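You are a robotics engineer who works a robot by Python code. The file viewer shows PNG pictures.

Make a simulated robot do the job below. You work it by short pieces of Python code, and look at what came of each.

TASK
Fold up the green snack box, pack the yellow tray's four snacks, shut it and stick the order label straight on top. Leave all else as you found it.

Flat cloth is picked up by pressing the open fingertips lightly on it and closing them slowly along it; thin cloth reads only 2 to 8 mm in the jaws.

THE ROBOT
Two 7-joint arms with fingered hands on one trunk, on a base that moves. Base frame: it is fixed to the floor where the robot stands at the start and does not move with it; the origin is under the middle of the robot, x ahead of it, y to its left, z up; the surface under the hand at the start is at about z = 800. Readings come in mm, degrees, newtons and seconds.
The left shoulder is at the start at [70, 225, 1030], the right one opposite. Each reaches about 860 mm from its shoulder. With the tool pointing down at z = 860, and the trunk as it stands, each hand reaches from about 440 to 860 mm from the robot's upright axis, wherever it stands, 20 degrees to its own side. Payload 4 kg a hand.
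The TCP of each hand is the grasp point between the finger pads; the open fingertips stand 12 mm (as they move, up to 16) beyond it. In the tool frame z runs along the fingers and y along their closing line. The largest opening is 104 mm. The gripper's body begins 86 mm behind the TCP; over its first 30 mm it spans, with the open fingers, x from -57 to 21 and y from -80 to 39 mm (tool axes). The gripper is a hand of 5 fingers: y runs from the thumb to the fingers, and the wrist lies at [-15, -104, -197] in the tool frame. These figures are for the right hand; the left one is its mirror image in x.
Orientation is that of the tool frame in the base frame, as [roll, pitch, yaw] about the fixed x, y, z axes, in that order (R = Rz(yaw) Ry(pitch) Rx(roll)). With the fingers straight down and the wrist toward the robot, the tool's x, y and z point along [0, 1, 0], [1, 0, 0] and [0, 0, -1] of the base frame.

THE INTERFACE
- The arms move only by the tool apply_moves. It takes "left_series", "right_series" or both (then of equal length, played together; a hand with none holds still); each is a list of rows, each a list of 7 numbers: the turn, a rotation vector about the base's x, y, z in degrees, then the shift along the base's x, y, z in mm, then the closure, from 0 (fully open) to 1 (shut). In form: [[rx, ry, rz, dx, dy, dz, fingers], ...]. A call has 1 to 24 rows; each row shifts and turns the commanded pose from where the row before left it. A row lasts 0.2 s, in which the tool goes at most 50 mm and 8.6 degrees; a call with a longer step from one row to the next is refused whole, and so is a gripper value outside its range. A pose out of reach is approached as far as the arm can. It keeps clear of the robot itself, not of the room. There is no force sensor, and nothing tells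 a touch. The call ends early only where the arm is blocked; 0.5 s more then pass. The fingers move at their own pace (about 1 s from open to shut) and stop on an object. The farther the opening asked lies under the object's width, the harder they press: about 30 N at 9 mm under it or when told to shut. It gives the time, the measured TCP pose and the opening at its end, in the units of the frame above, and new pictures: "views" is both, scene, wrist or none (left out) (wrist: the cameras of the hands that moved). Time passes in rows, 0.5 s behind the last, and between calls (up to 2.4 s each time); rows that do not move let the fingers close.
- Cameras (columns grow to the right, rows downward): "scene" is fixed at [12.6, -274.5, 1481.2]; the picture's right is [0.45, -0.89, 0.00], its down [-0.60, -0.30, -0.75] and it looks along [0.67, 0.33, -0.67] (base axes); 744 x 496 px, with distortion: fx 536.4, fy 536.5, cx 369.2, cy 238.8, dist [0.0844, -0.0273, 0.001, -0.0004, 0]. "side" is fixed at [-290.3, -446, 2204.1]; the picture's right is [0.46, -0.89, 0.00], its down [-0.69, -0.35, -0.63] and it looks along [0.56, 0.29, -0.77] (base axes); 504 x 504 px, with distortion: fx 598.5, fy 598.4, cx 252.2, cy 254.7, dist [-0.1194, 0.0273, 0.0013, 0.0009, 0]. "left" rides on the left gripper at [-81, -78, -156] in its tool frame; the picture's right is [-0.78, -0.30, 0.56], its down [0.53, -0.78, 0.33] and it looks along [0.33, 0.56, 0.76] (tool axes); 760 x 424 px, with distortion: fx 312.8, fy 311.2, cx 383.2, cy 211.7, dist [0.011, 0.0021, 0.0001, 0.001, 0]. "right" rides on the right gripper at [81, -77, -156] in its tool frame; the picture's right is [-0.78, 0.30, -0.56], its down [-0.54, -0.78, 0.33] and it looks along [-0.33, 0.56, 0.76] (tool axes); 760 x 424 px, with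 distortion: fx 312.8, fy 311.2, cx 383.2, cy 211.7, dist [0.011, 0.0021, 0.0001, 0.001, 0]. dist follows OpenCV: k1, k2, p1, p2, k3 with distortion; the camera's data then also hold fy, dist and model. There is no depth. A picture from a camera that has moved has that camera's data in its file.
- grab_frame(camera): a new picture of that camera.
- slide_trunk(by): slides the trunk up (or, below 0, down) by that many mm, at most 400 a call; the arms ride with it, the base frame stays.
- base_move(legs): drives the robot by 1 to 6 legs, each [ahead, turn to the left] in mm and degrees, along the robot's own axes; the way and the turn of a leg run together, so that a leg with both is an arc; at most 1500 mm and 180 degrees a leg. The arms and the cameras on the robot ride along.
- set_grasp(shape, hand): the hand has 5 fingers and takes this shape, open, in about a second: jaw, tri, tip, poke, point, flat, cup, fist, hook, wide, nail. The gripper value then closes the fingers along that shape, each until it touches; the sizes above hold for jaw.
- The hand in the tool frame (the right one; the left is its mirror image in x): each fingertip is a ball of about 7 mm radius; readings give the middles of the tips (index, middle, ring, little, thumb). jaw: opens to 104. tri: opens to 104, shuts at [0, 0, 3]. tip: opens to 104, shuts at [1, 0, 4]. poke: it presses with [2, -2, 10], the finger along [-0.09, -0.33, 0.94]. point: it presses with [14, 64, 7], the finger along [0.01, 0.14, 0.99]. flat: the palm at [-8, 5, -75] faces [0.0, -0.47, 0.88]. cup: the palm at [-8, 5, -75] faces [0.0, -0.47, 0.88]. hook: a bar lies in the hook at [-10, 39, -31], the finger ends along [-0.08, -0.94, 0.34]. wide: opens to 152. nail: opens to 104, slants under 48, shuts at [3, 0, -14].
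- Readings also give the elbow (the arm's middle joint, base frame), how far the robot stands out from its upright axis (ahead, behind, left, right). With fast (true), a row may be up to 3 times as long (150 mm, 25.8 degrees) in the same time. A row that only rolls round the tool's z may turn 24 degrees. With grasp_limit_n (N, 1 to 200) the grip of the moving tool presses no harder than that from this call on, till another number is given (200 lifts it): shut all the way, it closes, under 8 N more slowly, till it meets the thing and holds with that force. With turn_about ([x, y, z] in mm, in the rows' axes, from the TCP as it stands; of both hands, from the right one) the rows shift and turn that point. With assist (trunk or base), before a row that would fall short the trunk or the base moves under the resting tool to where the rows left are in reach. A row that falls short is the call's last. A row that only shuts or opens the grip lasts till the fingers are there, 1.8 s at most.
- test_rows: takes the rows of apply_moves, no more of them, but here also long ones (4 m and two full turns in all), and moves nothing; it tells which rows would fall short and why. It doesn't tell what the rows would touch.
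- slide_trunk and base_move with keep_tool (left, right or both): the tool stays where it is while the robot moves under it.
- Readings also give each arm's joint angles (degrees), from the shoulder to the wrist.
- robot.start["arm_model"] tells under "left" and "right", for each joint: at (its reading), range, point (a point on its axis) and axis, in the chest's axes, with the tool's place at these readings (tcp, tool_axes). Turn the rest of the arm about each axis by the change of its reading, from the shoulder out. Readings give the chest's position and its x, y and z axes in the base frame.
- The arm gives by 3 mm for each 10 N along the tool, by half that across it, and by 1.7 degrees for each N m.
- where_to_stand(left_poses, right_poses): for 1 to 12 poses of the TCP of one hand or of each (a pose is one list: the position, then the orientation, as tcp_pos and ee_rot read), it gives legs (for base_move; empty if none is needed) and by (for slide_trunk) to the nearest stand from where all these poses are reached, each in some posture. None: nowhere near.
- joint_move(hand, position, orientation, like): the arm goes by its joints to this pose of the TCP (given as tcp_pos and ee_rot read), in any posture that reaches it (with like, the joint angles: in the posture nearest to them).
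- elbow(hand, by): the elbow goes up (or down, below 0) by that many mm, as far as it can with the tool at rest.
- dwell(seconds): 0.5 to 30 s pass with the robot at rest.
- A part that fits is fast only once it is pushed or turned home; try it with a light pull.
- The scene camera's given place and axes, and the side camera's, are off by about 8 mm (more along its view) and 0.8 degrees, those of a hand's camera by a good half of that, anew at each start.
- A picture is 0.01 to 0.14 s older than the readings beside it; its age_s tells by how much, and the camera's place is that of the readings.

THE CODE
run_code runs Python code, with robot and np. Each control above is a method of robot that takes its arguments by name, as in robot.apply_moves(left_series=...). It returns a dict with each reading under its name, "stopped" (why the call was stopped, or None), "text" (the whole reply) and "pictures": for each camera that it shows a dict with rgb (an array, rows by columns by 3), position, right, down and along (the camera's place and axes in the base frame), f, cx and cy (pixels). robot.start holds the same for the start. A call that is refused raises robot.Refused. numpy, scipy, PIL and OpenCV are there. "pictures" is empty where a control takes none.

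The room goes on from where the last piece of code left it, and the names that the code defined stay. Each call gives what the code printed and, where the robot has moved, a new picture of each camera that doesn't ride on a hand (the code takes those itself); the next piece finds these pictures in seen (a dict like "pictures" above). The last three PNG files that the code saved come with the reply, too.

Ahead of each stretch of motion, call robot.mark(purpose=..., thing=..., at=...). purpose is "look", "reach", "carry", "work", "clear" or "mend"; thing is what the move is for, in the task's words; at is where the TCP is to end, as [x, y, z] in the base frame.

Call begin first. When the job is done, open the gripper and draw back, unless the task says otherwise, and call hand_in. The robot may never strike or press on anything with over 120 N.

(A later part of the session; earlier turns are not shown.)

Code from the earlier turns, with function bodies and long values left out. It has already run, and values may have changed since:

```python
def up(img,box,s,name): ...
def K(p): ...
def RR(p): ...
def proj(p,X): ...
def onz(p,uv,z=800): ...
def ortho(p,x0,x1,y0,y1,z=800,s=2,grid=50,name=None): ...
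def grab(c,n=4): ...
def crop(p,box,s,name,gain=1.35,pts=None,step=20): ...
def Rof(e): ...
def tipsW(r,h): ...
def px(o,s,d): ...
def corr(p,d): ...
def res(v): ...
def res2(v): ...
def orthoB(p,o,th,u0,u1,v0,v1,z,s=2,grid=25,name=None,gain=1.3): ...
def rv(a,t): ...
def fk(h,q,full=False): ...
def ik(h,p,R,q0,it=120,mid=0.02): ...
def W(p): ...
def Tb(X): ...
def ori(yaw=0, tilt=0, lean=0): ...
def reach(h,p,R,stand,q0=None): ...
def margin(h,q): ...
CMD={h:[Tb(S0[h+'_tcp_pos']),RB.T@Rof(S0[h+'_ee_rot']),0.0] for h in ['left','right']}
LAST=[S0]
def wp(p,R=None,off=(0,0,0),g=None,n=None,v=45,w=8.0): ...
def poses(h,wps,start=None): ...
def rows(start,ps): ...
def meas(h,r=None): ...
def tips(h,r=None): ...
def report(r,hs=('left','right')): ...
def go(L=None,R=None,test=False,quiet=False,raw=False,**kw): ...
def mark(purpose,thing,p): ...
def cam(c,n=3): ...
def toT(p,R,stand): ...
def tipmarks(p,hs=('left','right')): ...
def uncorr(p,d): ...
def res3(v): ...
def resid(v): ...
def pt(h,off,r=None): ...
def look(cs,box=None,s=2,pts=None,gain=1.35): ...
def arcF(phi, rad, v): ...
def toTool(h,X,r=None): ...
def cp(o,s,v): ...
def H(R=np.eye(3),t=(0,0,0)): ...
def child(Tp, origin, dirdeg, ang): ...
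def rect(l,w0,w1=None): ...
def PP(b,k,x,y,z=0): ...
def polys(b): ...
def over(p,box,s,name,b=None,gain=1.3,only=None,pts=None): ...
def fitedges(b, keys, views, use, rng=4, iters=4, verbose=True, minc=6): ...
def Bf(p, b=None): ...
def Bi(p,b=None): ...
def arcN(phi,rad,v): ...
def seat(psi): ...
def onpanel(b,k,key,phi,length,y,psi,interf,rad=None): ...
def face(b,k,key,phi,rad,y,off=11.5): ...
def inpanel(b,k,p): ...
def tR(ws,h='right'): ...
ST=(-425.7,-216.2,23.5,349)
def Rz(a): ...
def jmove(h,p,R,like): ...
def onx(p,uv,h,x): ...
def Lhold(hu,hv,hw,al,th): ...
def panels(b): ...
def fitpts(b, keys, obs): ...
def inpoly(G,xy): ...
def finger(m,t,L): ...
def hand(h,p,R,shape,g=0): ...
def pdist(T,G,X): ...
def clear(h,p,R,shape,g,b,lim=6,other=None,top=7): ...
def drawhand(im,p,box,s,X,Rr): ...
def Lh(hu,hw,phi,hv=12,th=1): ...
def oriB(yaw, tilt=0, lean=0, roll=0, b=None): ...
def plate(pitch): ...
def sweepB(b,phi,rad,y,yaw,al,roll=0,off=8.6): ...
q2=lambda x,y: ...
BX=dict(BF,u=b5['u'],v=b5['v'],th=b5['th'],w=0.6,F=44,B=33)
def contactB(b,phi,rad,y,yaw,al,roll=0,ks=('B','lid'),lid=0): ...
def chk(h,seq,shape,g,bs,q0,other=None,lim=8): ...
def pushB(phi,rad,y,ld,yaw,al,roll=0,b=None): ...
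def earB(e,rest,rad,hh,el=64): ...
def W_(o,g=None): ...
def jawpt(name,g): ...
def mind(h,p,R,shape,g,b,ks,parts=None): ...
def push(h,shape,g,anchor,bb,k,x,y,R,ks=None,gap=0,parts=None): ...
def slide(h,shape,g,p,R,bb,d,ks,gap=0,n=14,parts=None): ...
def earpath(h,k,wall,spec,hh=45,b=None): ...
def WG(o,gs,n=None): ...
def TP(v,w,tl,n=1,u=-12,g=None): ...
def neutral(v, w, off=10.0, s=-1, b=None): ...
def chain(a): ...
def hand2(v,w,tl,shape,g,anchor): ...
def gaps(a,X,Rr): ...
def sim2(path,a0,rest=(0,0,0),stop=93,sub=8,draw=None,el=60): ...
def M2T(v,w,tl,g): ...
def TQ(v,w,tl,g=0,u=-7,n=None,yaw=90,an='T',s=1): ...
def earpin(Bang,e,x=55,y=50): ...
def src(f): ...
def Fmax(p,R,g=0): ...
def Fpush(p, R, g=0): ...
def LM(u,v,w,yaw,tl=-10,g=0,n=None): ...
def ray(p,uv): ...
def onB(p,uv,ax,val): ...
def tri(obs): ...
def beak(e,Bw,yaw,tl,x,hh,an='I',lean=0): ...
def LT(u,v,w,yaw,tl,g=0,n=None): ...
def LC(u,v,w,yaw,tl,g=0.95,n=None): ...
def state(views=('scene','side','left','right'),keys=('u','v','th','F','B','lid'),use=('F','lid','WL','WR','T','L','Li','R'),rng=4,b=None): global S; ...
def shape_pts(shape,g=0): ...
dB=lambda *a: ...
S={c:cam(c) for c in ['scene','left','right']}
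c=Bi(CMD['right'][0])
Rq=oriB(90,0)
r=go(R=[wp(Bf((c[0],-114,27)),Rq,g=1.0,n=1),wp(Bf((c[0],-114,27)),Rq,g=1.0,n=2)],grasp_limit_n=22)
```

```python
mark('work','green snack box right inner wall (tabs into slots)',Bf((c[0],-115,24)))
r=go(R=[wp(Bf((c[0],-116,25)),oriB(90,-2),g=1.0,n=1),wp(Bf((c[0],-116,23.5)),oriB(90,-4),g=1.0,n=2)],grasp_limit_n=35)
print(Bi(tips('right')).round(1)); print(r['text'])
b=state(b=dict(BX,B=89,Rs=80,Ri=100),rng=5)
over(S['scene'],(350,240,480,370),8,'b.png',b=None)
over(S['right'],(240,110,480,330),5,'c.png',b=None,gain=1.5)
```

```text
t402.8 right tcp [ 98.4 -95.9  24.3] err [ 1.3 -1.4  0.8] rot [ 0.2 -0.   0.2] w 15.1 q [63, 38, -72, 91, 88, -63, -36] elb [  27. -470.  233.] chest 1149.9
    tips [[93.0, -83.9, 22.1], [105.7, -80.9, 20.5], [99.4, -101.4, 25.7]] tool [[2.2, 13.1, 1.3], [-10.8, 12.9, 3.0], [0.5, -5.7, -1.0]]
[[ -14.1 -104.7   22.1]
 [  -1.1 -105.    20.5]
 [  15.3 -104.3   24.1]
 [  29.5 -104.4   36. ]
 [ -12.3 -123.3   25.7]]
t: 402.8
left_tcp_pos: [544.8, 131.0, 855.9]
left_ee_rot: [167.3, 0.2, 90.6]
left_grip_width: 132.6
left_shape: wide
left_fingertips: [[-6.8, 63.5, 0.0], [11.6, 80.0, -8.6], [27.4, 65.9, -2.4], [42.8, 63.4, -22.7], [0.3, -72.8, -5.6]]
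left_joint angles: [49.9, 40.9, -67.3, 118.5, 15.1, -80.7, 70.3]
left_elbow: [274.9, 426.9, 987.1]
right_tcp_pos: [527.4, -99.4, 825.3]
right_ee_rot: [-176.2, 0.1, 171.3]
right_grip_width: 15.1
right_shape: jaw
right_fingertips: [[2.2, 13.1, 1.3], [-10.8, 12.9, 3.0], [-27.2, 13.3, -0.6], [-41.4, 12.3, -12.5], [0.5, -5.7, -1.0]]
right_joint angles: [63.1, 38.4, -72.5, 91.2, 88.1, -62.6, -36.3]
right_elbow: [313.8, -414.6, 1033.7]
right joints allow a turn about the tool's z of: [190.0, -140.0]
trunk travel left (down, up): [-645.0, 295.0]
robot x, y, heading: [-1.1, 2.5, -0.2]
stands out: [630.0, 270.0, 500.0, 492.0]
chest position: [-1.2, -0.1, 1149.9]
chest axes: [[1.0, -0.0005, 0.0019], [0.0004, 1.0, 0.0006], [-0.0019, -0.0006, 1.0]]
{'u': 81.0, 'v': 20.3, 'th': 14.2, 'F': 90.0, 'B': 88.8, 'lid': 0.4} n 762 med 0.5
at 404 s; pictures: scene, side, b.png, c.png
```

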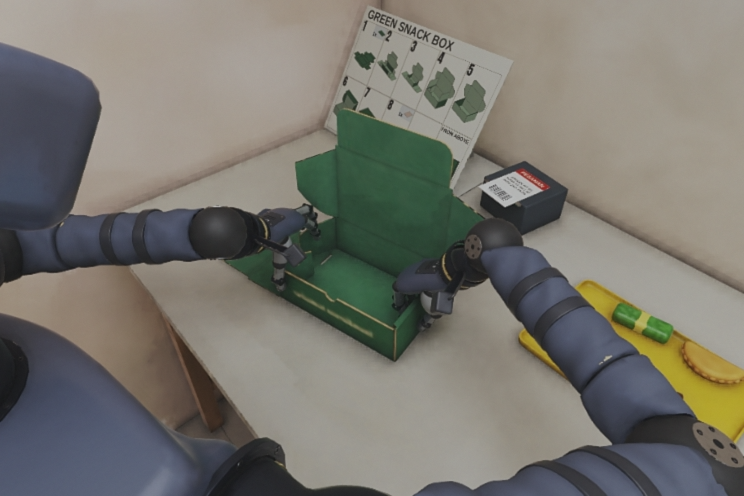

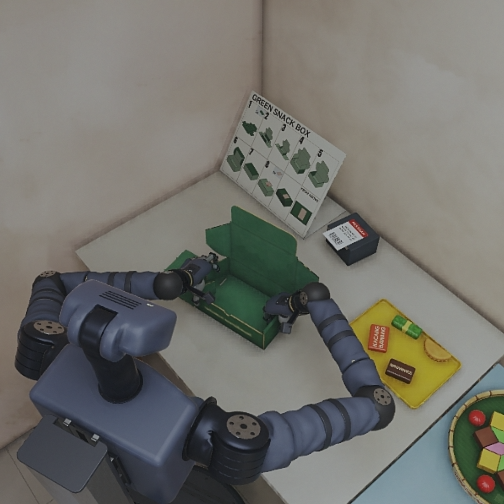

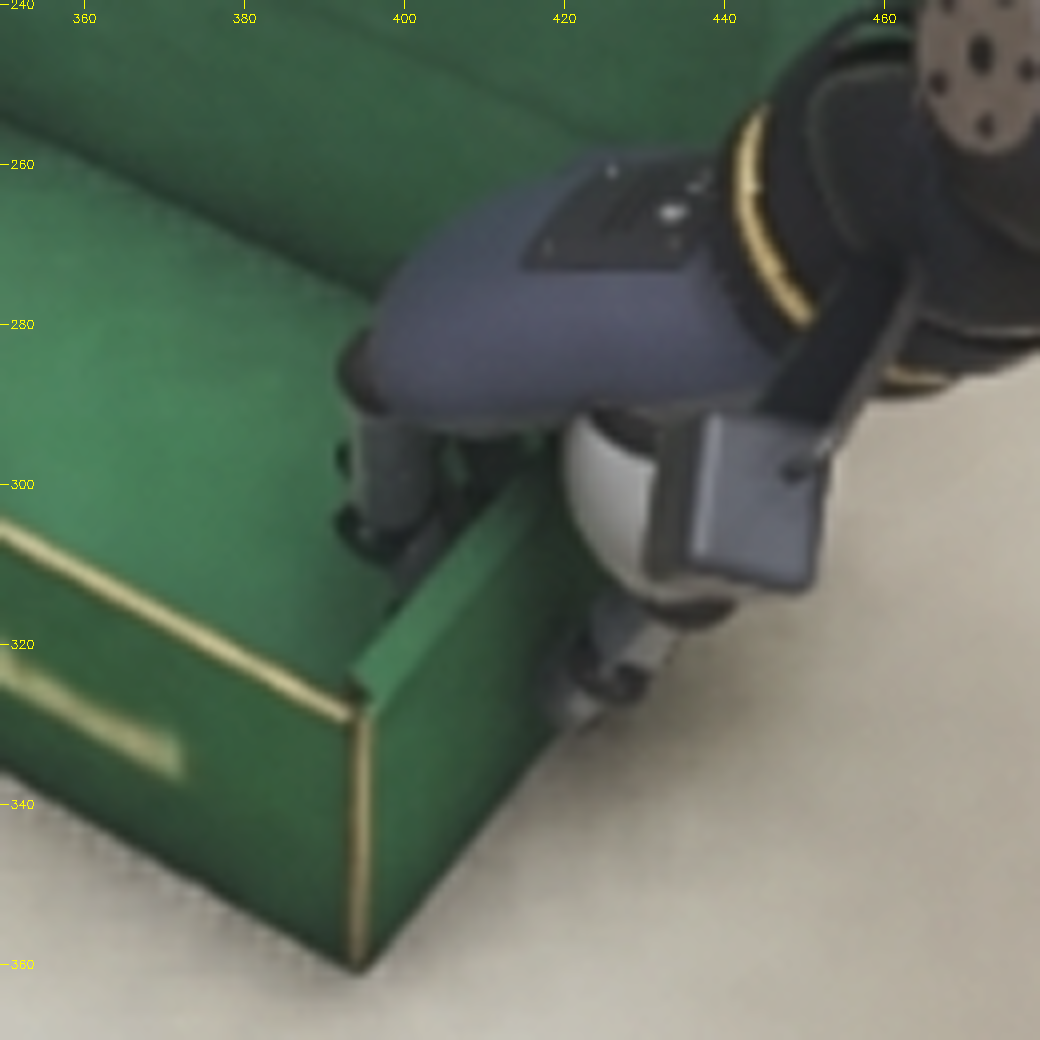

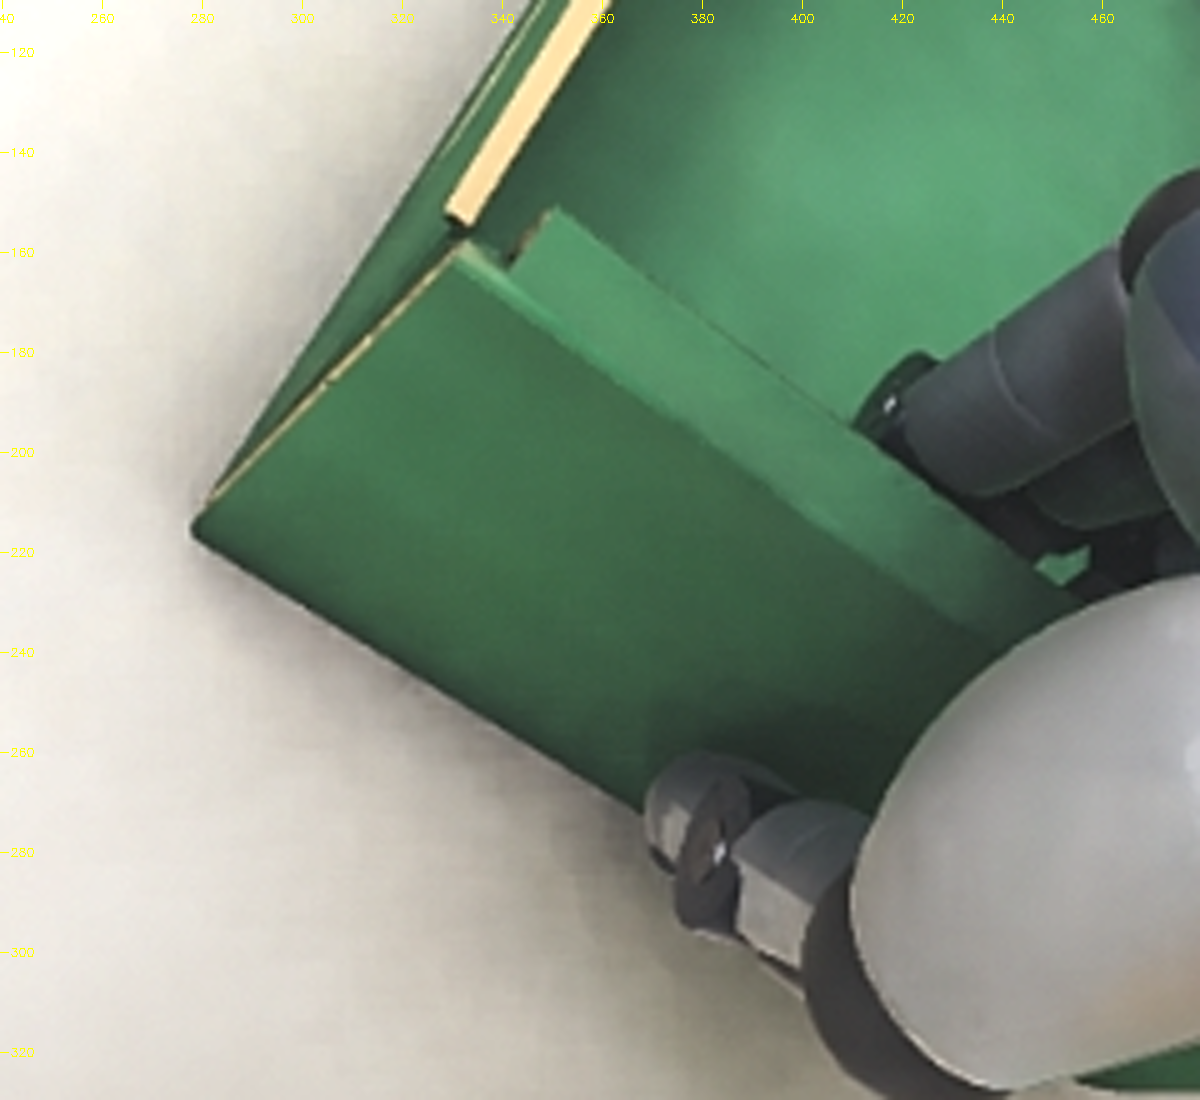

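```python
r=go(R=[wp(Bf((c[0],-116.5,19.5)),oriB(90,-9),g=1.0,n=2)],grasp_limit_n=35)
print(Bi(tips('right')).round(1))
S1={k:cam(k,1) for k in ['scene','right']}
over(S1['right'],(240,110,480,330),5,'a.png',b=None,gain=1.5)
mark('work','green snack box right inner wall (check that it holds)',Bf((c[0],-114,25)))
r=go(R=[wp(Bf((c[0],-116.5,19.5)),oriB(90,-9),g=0.76,n=1)],grasp_limit_n=12)
print(Bi(tips('right')).round(1)); report(r,('left',))
S={k:cam(k) for k in ['scene','right','left']}
over(S['scene'],(350,240,480,370),8,'b.png',b=None)
over(S['right'],(240,110,480,330),5,'c.png',b=None,gain=1.5)
```

```text
t404.4 right tcp [ 98.8 -95.4  24.1] err [ 1.5 -0.4  4.6] rot [0.2 0.1 0.1] w 14.9 q [65, 36, -75, 90, 85, -66, -33] elb [  34. -456.  238.] chest 1150.5
    tips [[92.6, -84.5, 19.5], [106.4, -80.7, 20.7], [100.7, -103.1, 24.6]] tool [[3.2, 12.7, 2.7], [-11.1, 12.7, 1.5], [0.0, -7.9, 0.7]]
[[ -14.6 -105.2   19.5]
 [  -0.3 -104.9   20.7]
 [  16.5 -104.6   23.2]
 [  30.  -103.2   34.6]
 [ -11.4 -125.2   24.6]]
t405.8 right tcp [ 98.1 -95.2  18.8] err [ 0.9 -0.3 -0.7] rot [-0. -0. -0.] w 26.0 q [65, 36, -75, 90, 85, -66, -33] elb [  32. -457.  235.] chest 1149.2
    tips [[89.8, -80.2, 12.6], [104.5, -75.3, 13.9], [100.9, -107.3, 20.5]] tool [[4.3, 17.4, 3.5], [-11.1, 18.3, 2.1], [0.3, -12.5, 0.3]]
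[[ -16.2 -100.3   12.6]
 [  -0.8  -99.2   13.9]
 [  15.9 -100.3   17.3]
 [  29.   -98.4   28.2]
 [ -12.2 -129.4   20.5]]
t405.8 left tcp [ 23.6 124.1  60.3] err [ 2.   0.3 11. ] rot [ 1.1 -2.7  0.3] w 112.4 q [50, 41, -67, 119, 14, -81, 71] elb [-343.  289.  185.] chest 1149.2
    tips [[68.8, 137.8, 65.8], [84.5, 164.4, 79.8], [-31.8, 99.6, 46.5]] tool [[-5.8, 46.8, 5.9], [12.0, 74.6, -1.6], [0.1, -62.1, -1.2]]
at 406 s; pictures: scene, side, a.png, b.png, c.png
```

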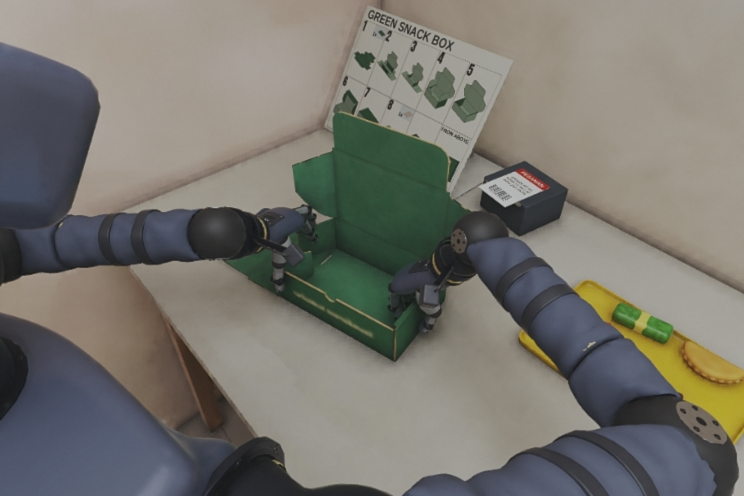

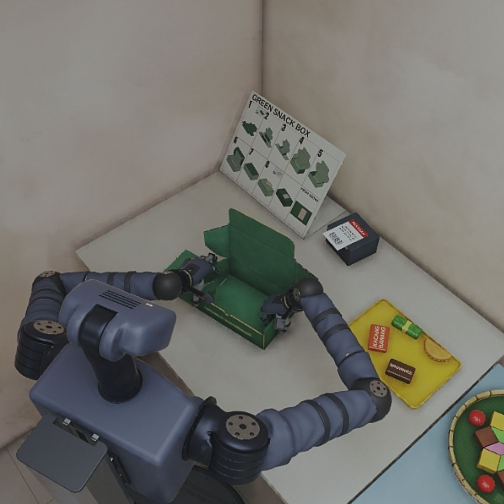

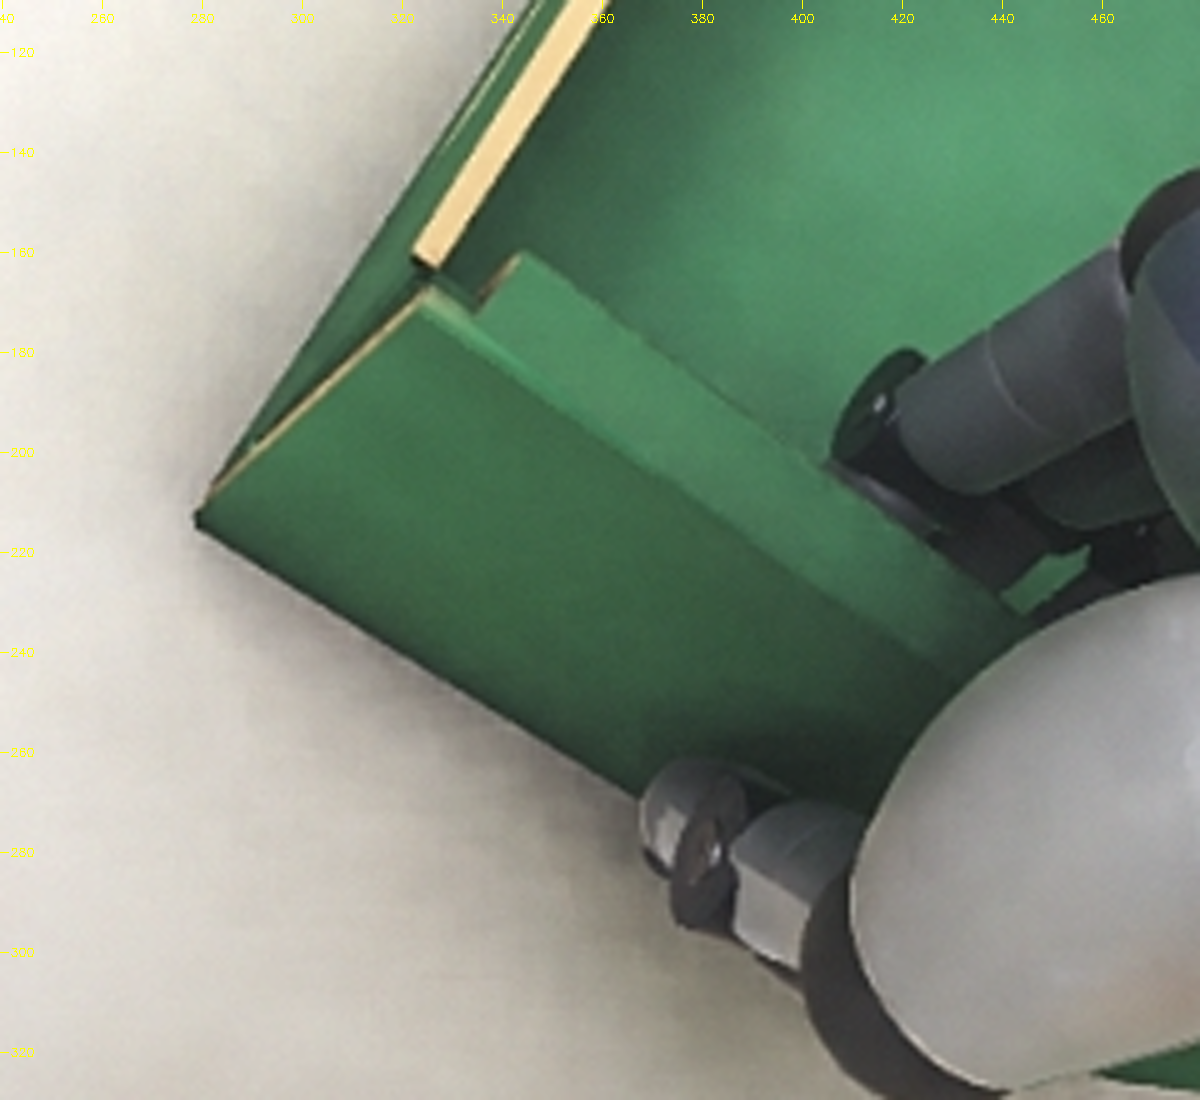

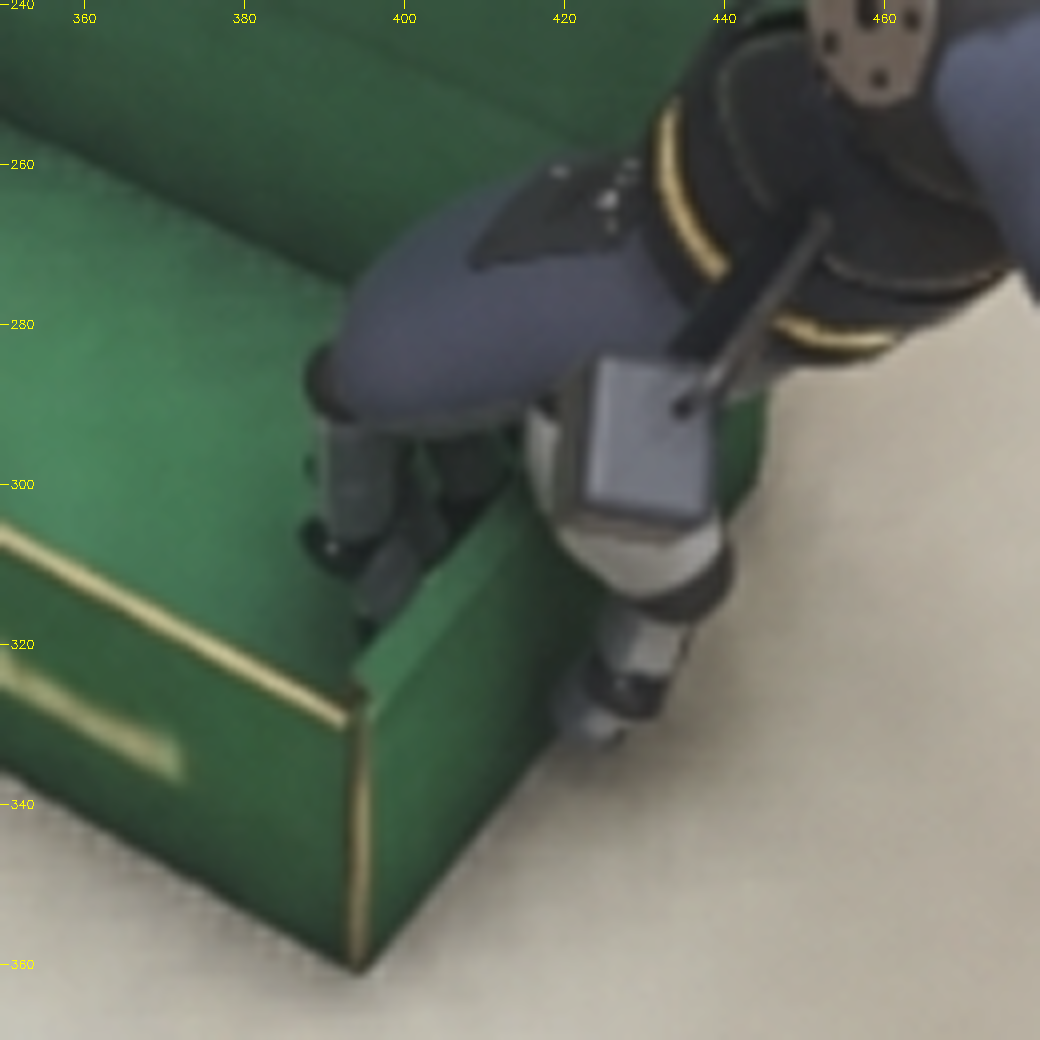

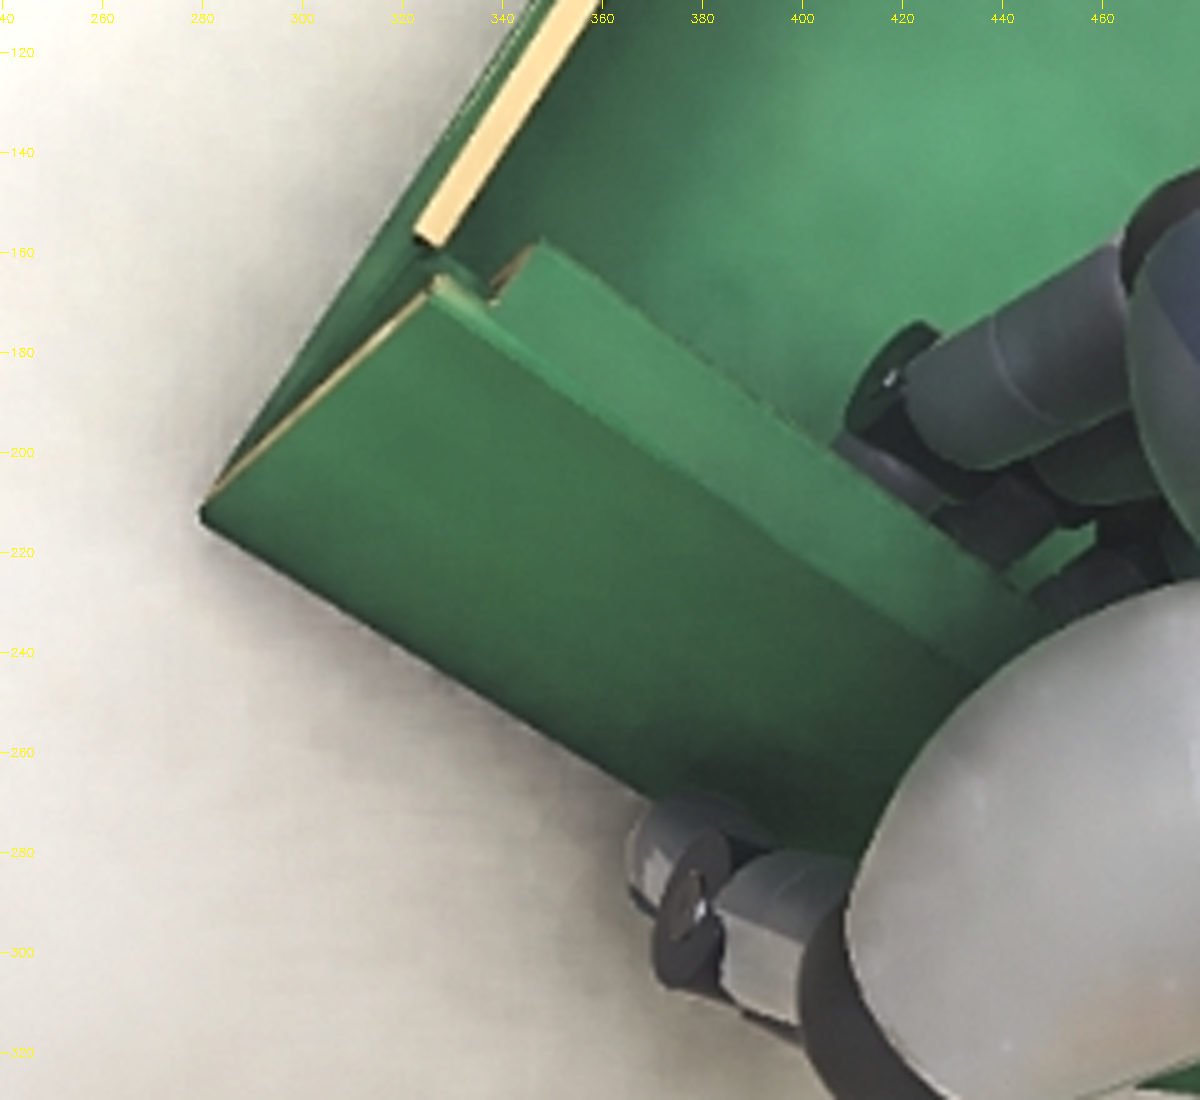

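```python
BX.update(u=81.2,v=20.3,th=14.3,F=89.5,B=89.5,lid=0,R=90,Rs=88,Ri=92)
def reachL(b):
    global BX
    old=dict(BX); BX.update(b); out=[]; q=[50,40,-55,90,100,-70,-60]
    for v,w,tl in [(293,6.5,4),(262,55,4),(236,30,33),(222,13,44),(209,9.5,49),(193,27,43),(146,71,28),(127,70,62),(127,60,30),(127,50,0)]:
        R=oriB(-90,tl); p=Bf((-7,v,w))-R@(jawpt('T',0 if v>130 else 0.55)*[-1,1,1])
        q,ep,er,P_=reach('left',p,R,ST,q); out.append((int(q[3]),int(q[5]),round(float(ep))))
    BX.update(old); return out
print(reachL({})); print(reachL(dict(u=25,v=40,th=24))); print(ST)
```

```text
[(54, -87, 0), (62, -87, 0), (43, -95, 0), (30, -101, 0), (24, -104, 0), (43, -95, 0), (65, -81, 0), (38, -98, 0), (61, -82, 0), (72, -77, 0)]
[(82, -76, 0), (88, -77, 0), (76, -78, 0), (69, -82, 0), (66, -83, 0), (75, -77, 0), (90, -66, 0), (71, -79, 0), (87, -65, 0), (94, -68, 0)]
(-425.7, -216.2, 23.5, 349)
at 406 s; pictures: none, as the robot has not moved
```

```python
BN=dict(BX,u=22,v=30,th=24,F=82,B=82)
cl=Bi(CMD['left'][0]); cr=Bi(CMD['right'][0]); print(cl,cr)
def LN(u,v,w,yaw,tl,g,n=None,b=None): return wp(Bf((u,v,w),b or BN),oriB(yaw,tl,b=b or BN),g=g,n=n,v=48,w=8.4)
Lw=[wp(Bf(cl+[-8,0,24]),None,g=0.2,n=1),wp(Bf(cl+[-25,8,58]),None,g=0.2,n=1),wp(Bf(cl+[-55,35,72]),oriB(5,13),g=0.5,n=1),LN(-35,185,105,-22,20,0.96,n=4)]
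Rw=[wp(Bf((cr[0],-115.5,28)),oriB(90,-5),g=0.8,n=1),wp(Bf((cr[0],-115,34)),oriB(90,-2),g=1,n=1),wp(Bf((cr[0],-115,34)),oriB(90,-2),g=1,n=2),wp(Bf((cr[0],-115,34),BN),oriB(90,-2,b=BN),g=1,n=4)]
ps=poses('left',Lw)
def lerpB(a,b_,s): return {k:a[k]+(b_[k]-a[k])*s for k in a}
bs=[BX,dict(BX,F=82,B=82),dict(BX,F=82,B=82),dict(BX,F=82,B=82)]+[lerpB(dict(BX,F=82,B=82),BN,s) for s in (.25,.5,.75,1)]
ps=ps+[ps[-1]]
chk('left',[(p,R) for p,R,g in ps],'wide',[g for p,R,g in ps],bs,LAST[0]['left_joint angles'],lim=20)
r=go(L=Lw,R=Rw,test=True)
```

```text
[-32.15492466 114.98497247  49.26885152] [ -12.91179171 -115.6677679    19.5       ]
[-40. 115.  73.] q [52, 42, -66, 121, 20, -83, 69] 0.0 0.0 middletip/BL:10 middle/WL:15 middletip/WL:15 ringtip/BL:16 indextip/BL:18 thumbtip/F:19 thumb/F:19
[-57. 123. 107.] q [54, 44, -63, 126, 24, -88, 68] 0.0 0.0 
[-87. 150. 121.] q [52, 55, -61, 134, 27, -81, 66] 0.1 0.0 
[-96. 163. 117.] q [49, 61, -60, 135, 27, -72, 63] 0.0 0.0 
[-104.  175.  113.] q [47, 67, -60, 136, 27, -62, 61] 0.0 0.0 
[-112.  188.  109.] q [44, 74, -60, 136, 27, -51, 59] 0.0 0.0 
[-121.  200.  105.] q [42, 79, -60, 135, 27, -40, 57] 0.0 0.0 
[-121.  200.  105.] q [42, 79, -60, 135, 27, -40, 57] 0.0 0.0 
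8 rows; every row is in reach
left fingertips at the last pose, as now bent (base frame): [[510.0, 208.0, 918.0], [537.0, 217.0, 934.0], [525.0, 239.0, 926.0], [525.0, 255.0, 941.0], [414.0, 252.0, 887.0]]
right fingertips at the last pose, as now bent (base frame): [[492.0, -51.0, 831.0], [507.0, -51.0, 832.0], [524.0, -52.0, 835.0], [538.0, -50.0, 846.0], [496.0, -81.0, 835.0]]
at 406 s; pictures: scene, side
```

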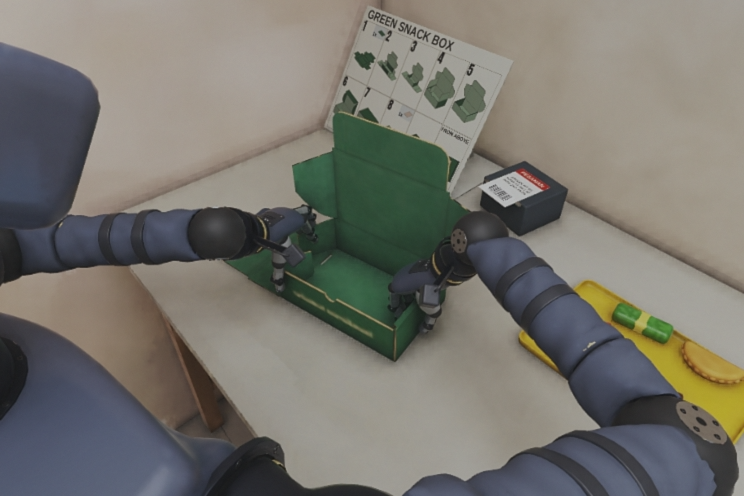

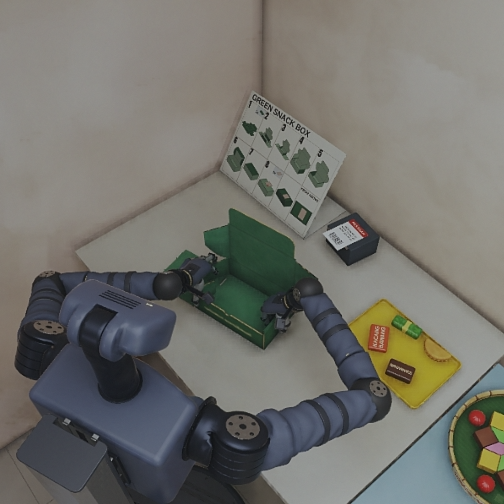

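```python
mark('carry','green snack box (within the left arm\'s reach)',Bf((cr[0],-115,34),BN))
r=go(L=Lw,R=Rw,grasp_limit_n=18)
b=state(b=dict(BN,F=88,B=88),rng=7)
b=fitedges(b,['u','v','th','F','B','lid'],list(S.values()),['F','lid','WL','WR','T','L','Li','R'],rng=3)
over(S['scene'],(140,80,500,380),4,'b.png',b=b)
over(S['left'],(0,0,760,424),2,'a.png',b=b,gain=1.5)
```

```text
t408.6 left tcp [-85.6 183.4 105.8] err [-0.3 -1.4  0.8] rot [0.1 0.  0.2] w 5.6 q [42, 79, -60, 136, 26, -41, 57] elb [-526.  339.  297.] chest 1149.4
    tips [[-78.2, 178.5, 105.5], [-78.8, 193.7, 105.9], [-88.2, 183.6, 105.4]] tool [[-5.1, 6.7, 2.7], [10.1, 6.7, 2.4], [0.3, -2.6, -0.5]]
t408.6 right tcp [ 56.5 -80.2  32.7] err [-0.5  0.1 -1.3] rot [ 0.2  0.3 -0.1] w 13.0 q [63, 37, -73, 95, 91, -64, -41] elb [  28. -465.  228.] chest 1149.4
    tips [[46.7, -69.7, 27.7], [60.4, -65.1, 29.9], [56.7, -86.7, 32.0]] tool [[4.7, 13.7, 4.6], [-9.7, 12.3, 2.4], [2.4, -6.0, 0.9]]
{'u': 20.5, 'v': 38.8, 'th': 22.7, 'F': 85.4, 'B': 89.8, 'lid': -4.3} n 524 med 1.97
{'u': 20.6, 'v': 38.3, 'th': 22.7, 'F': 85.4, 'B': 89.8, 'lid': -3.7} n 311 med 1.01
at 409 s; pictures: scene, side, b.png, a.png
```

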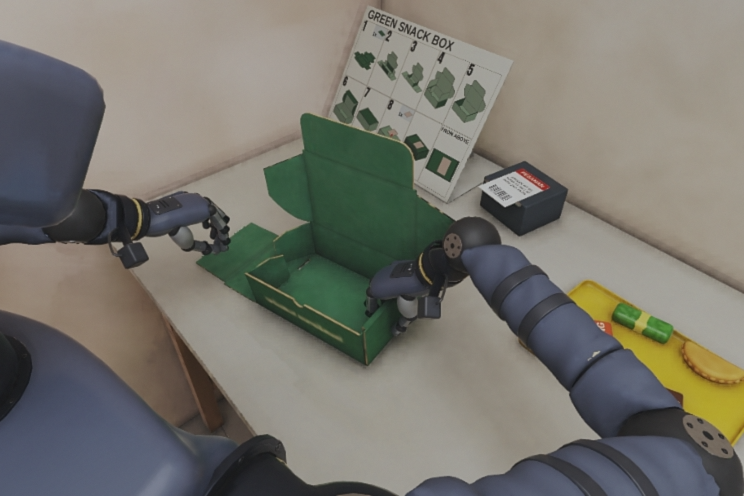

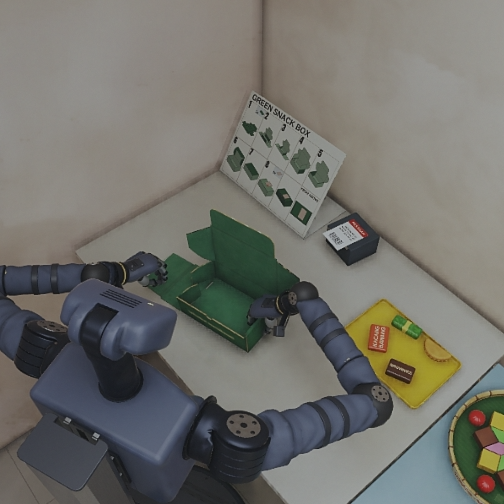

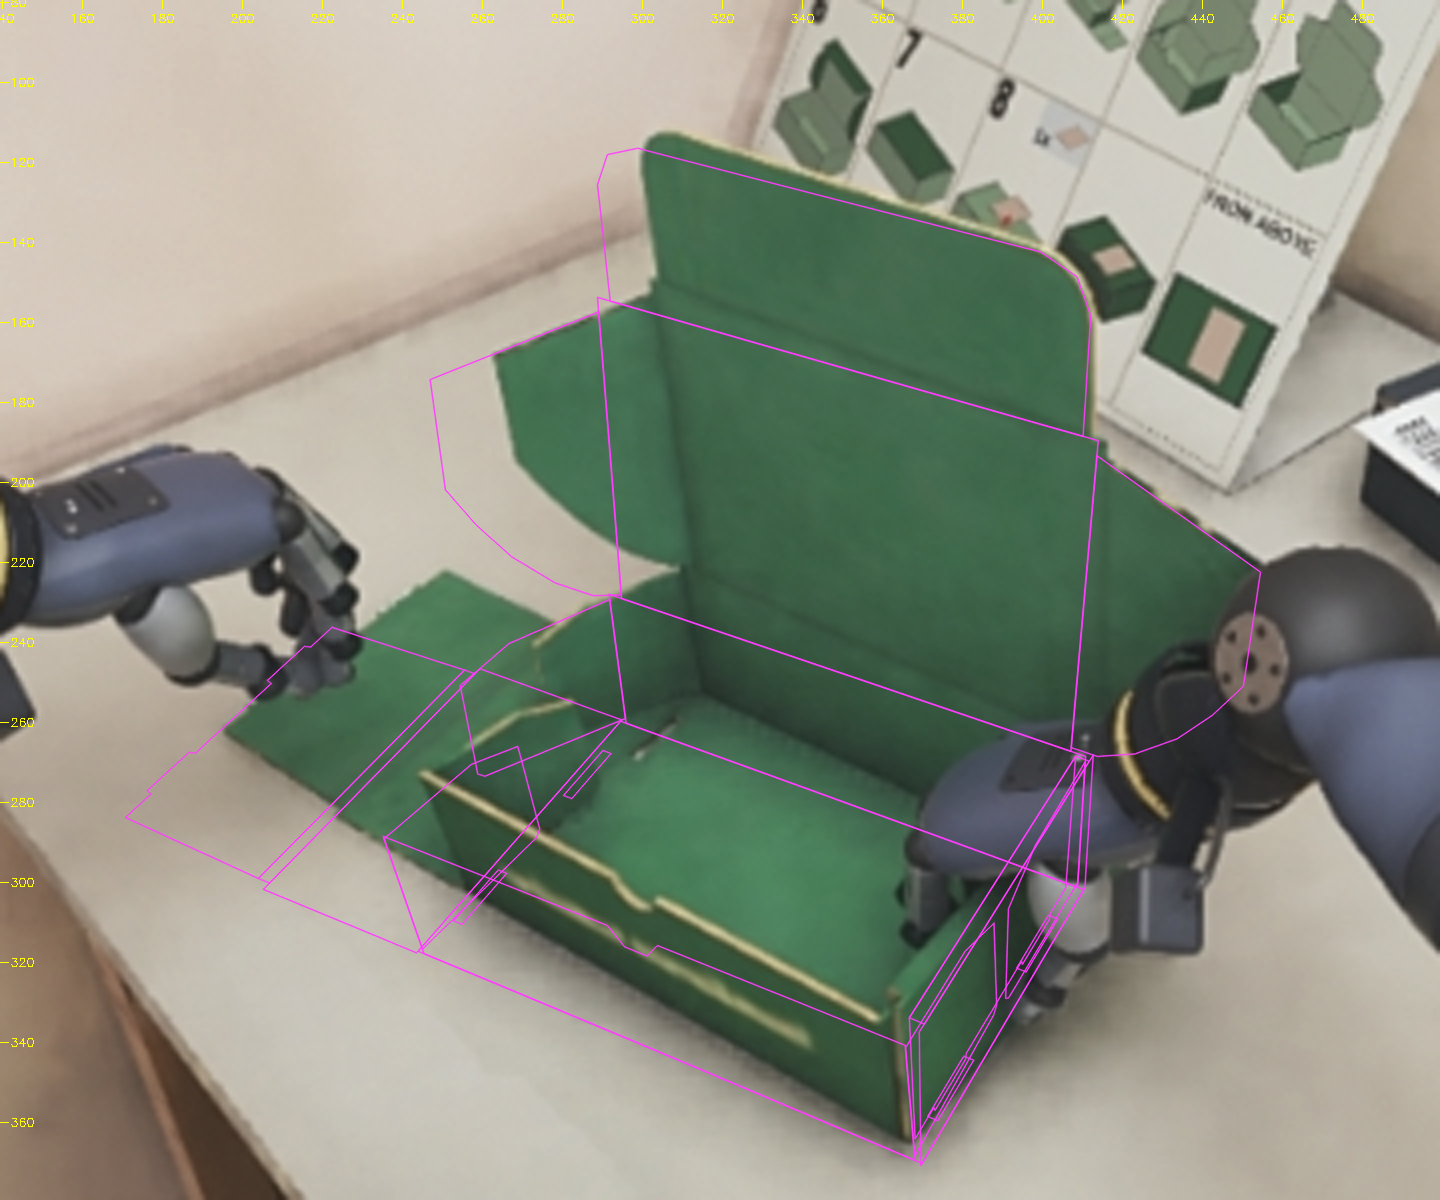

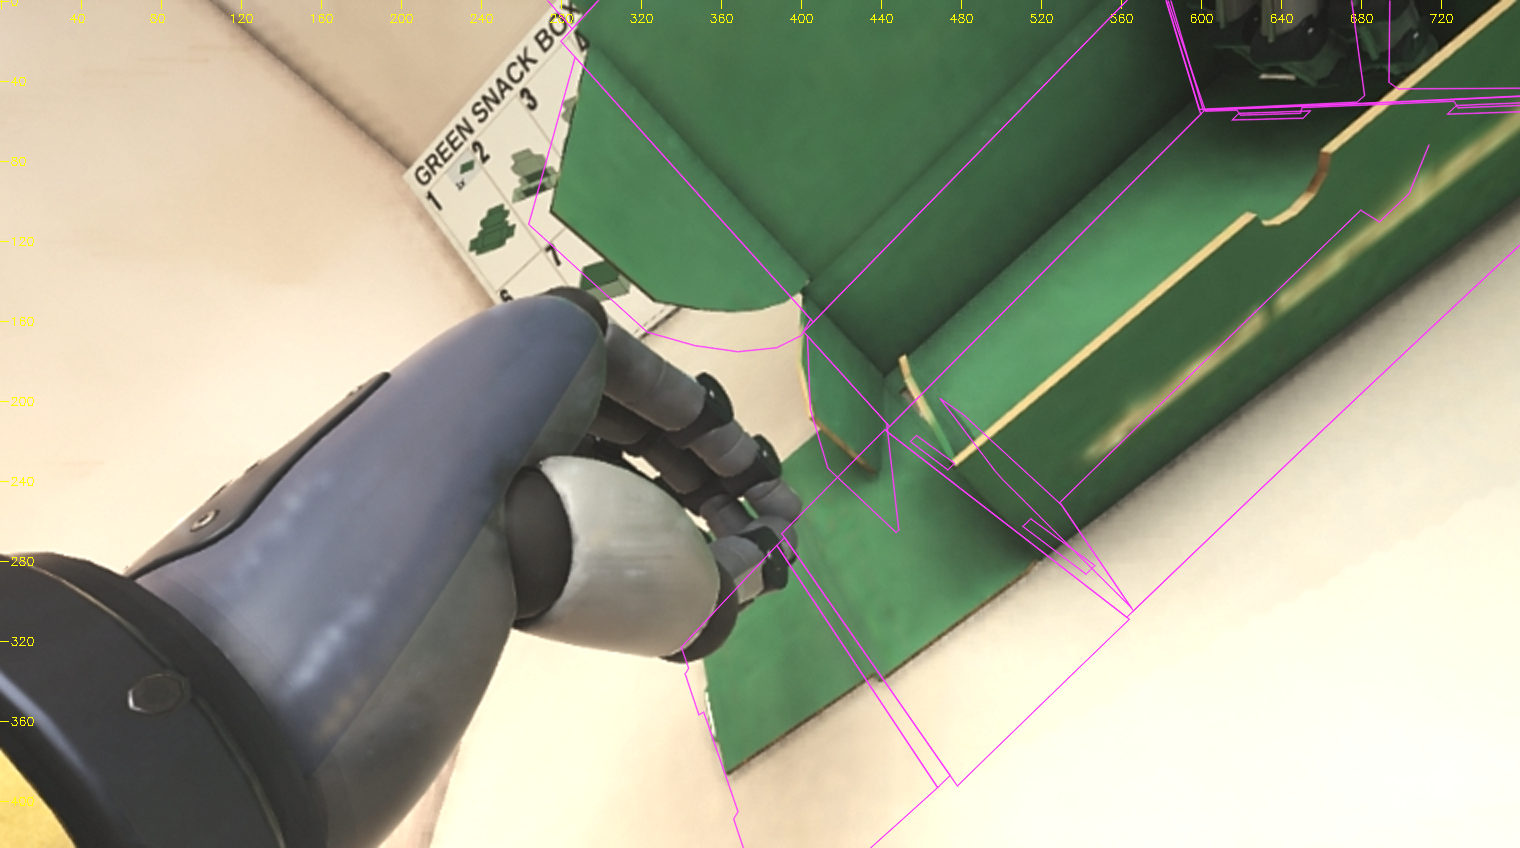

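```python
S={c:cam(c,5) for c in ['scene','side','left','right']}
sc,pl,pr=S['scene'],S['left'],S['right']
b=fitpts(dict(BX,u=40,v=35,th=14,F=85,B=86),['u','v','th','F','B','roll','w'],[(sc,'R',0,-78,(366,364.5)),(sc,'F',77,116,(359,334)),(sc,'F',77,-116,(244.7,272.8)),(sc,'Li',76,71,(195.5,262.3)),(sc,'B',78.5,116,(310,221)),(pl,'Li',76,71,(362.5,386)),(pl,'F',77,-116,(477,232)),(pl,'B',78.5,116,(400.5,145))])
b=fitedges(b,['u','v','th','F','B','lid','roll','w'],list(S.values()),['F','lid','WL','WR','T','L','Li','R'],rng=4)
over(sc,(140,80,500,380),4,'b.png',b=b)
over(pl,(560,0,760,110),7,'a.png',b=None,gain=3.0)
over(pl,(260,0,760,424),2,'c.png',b=b,gain=1.5)
```

```text
{'u': 41.2, 'v': 38.7, 'th': 13.6, 'F': 81.5, 'B': 95.1, 'roll': -1.6, 'w': 6.4} 2.8
{'u': 40.2, 'v': 35.2, 'th': 13.4, 'F': 85.8, 'B': 91.8, 'lid': -1.2, 'roll': -2.3, 'w': 7.1} n 806 med 0.53
at 409 s; pictures: b.png, a.png, c.png
```

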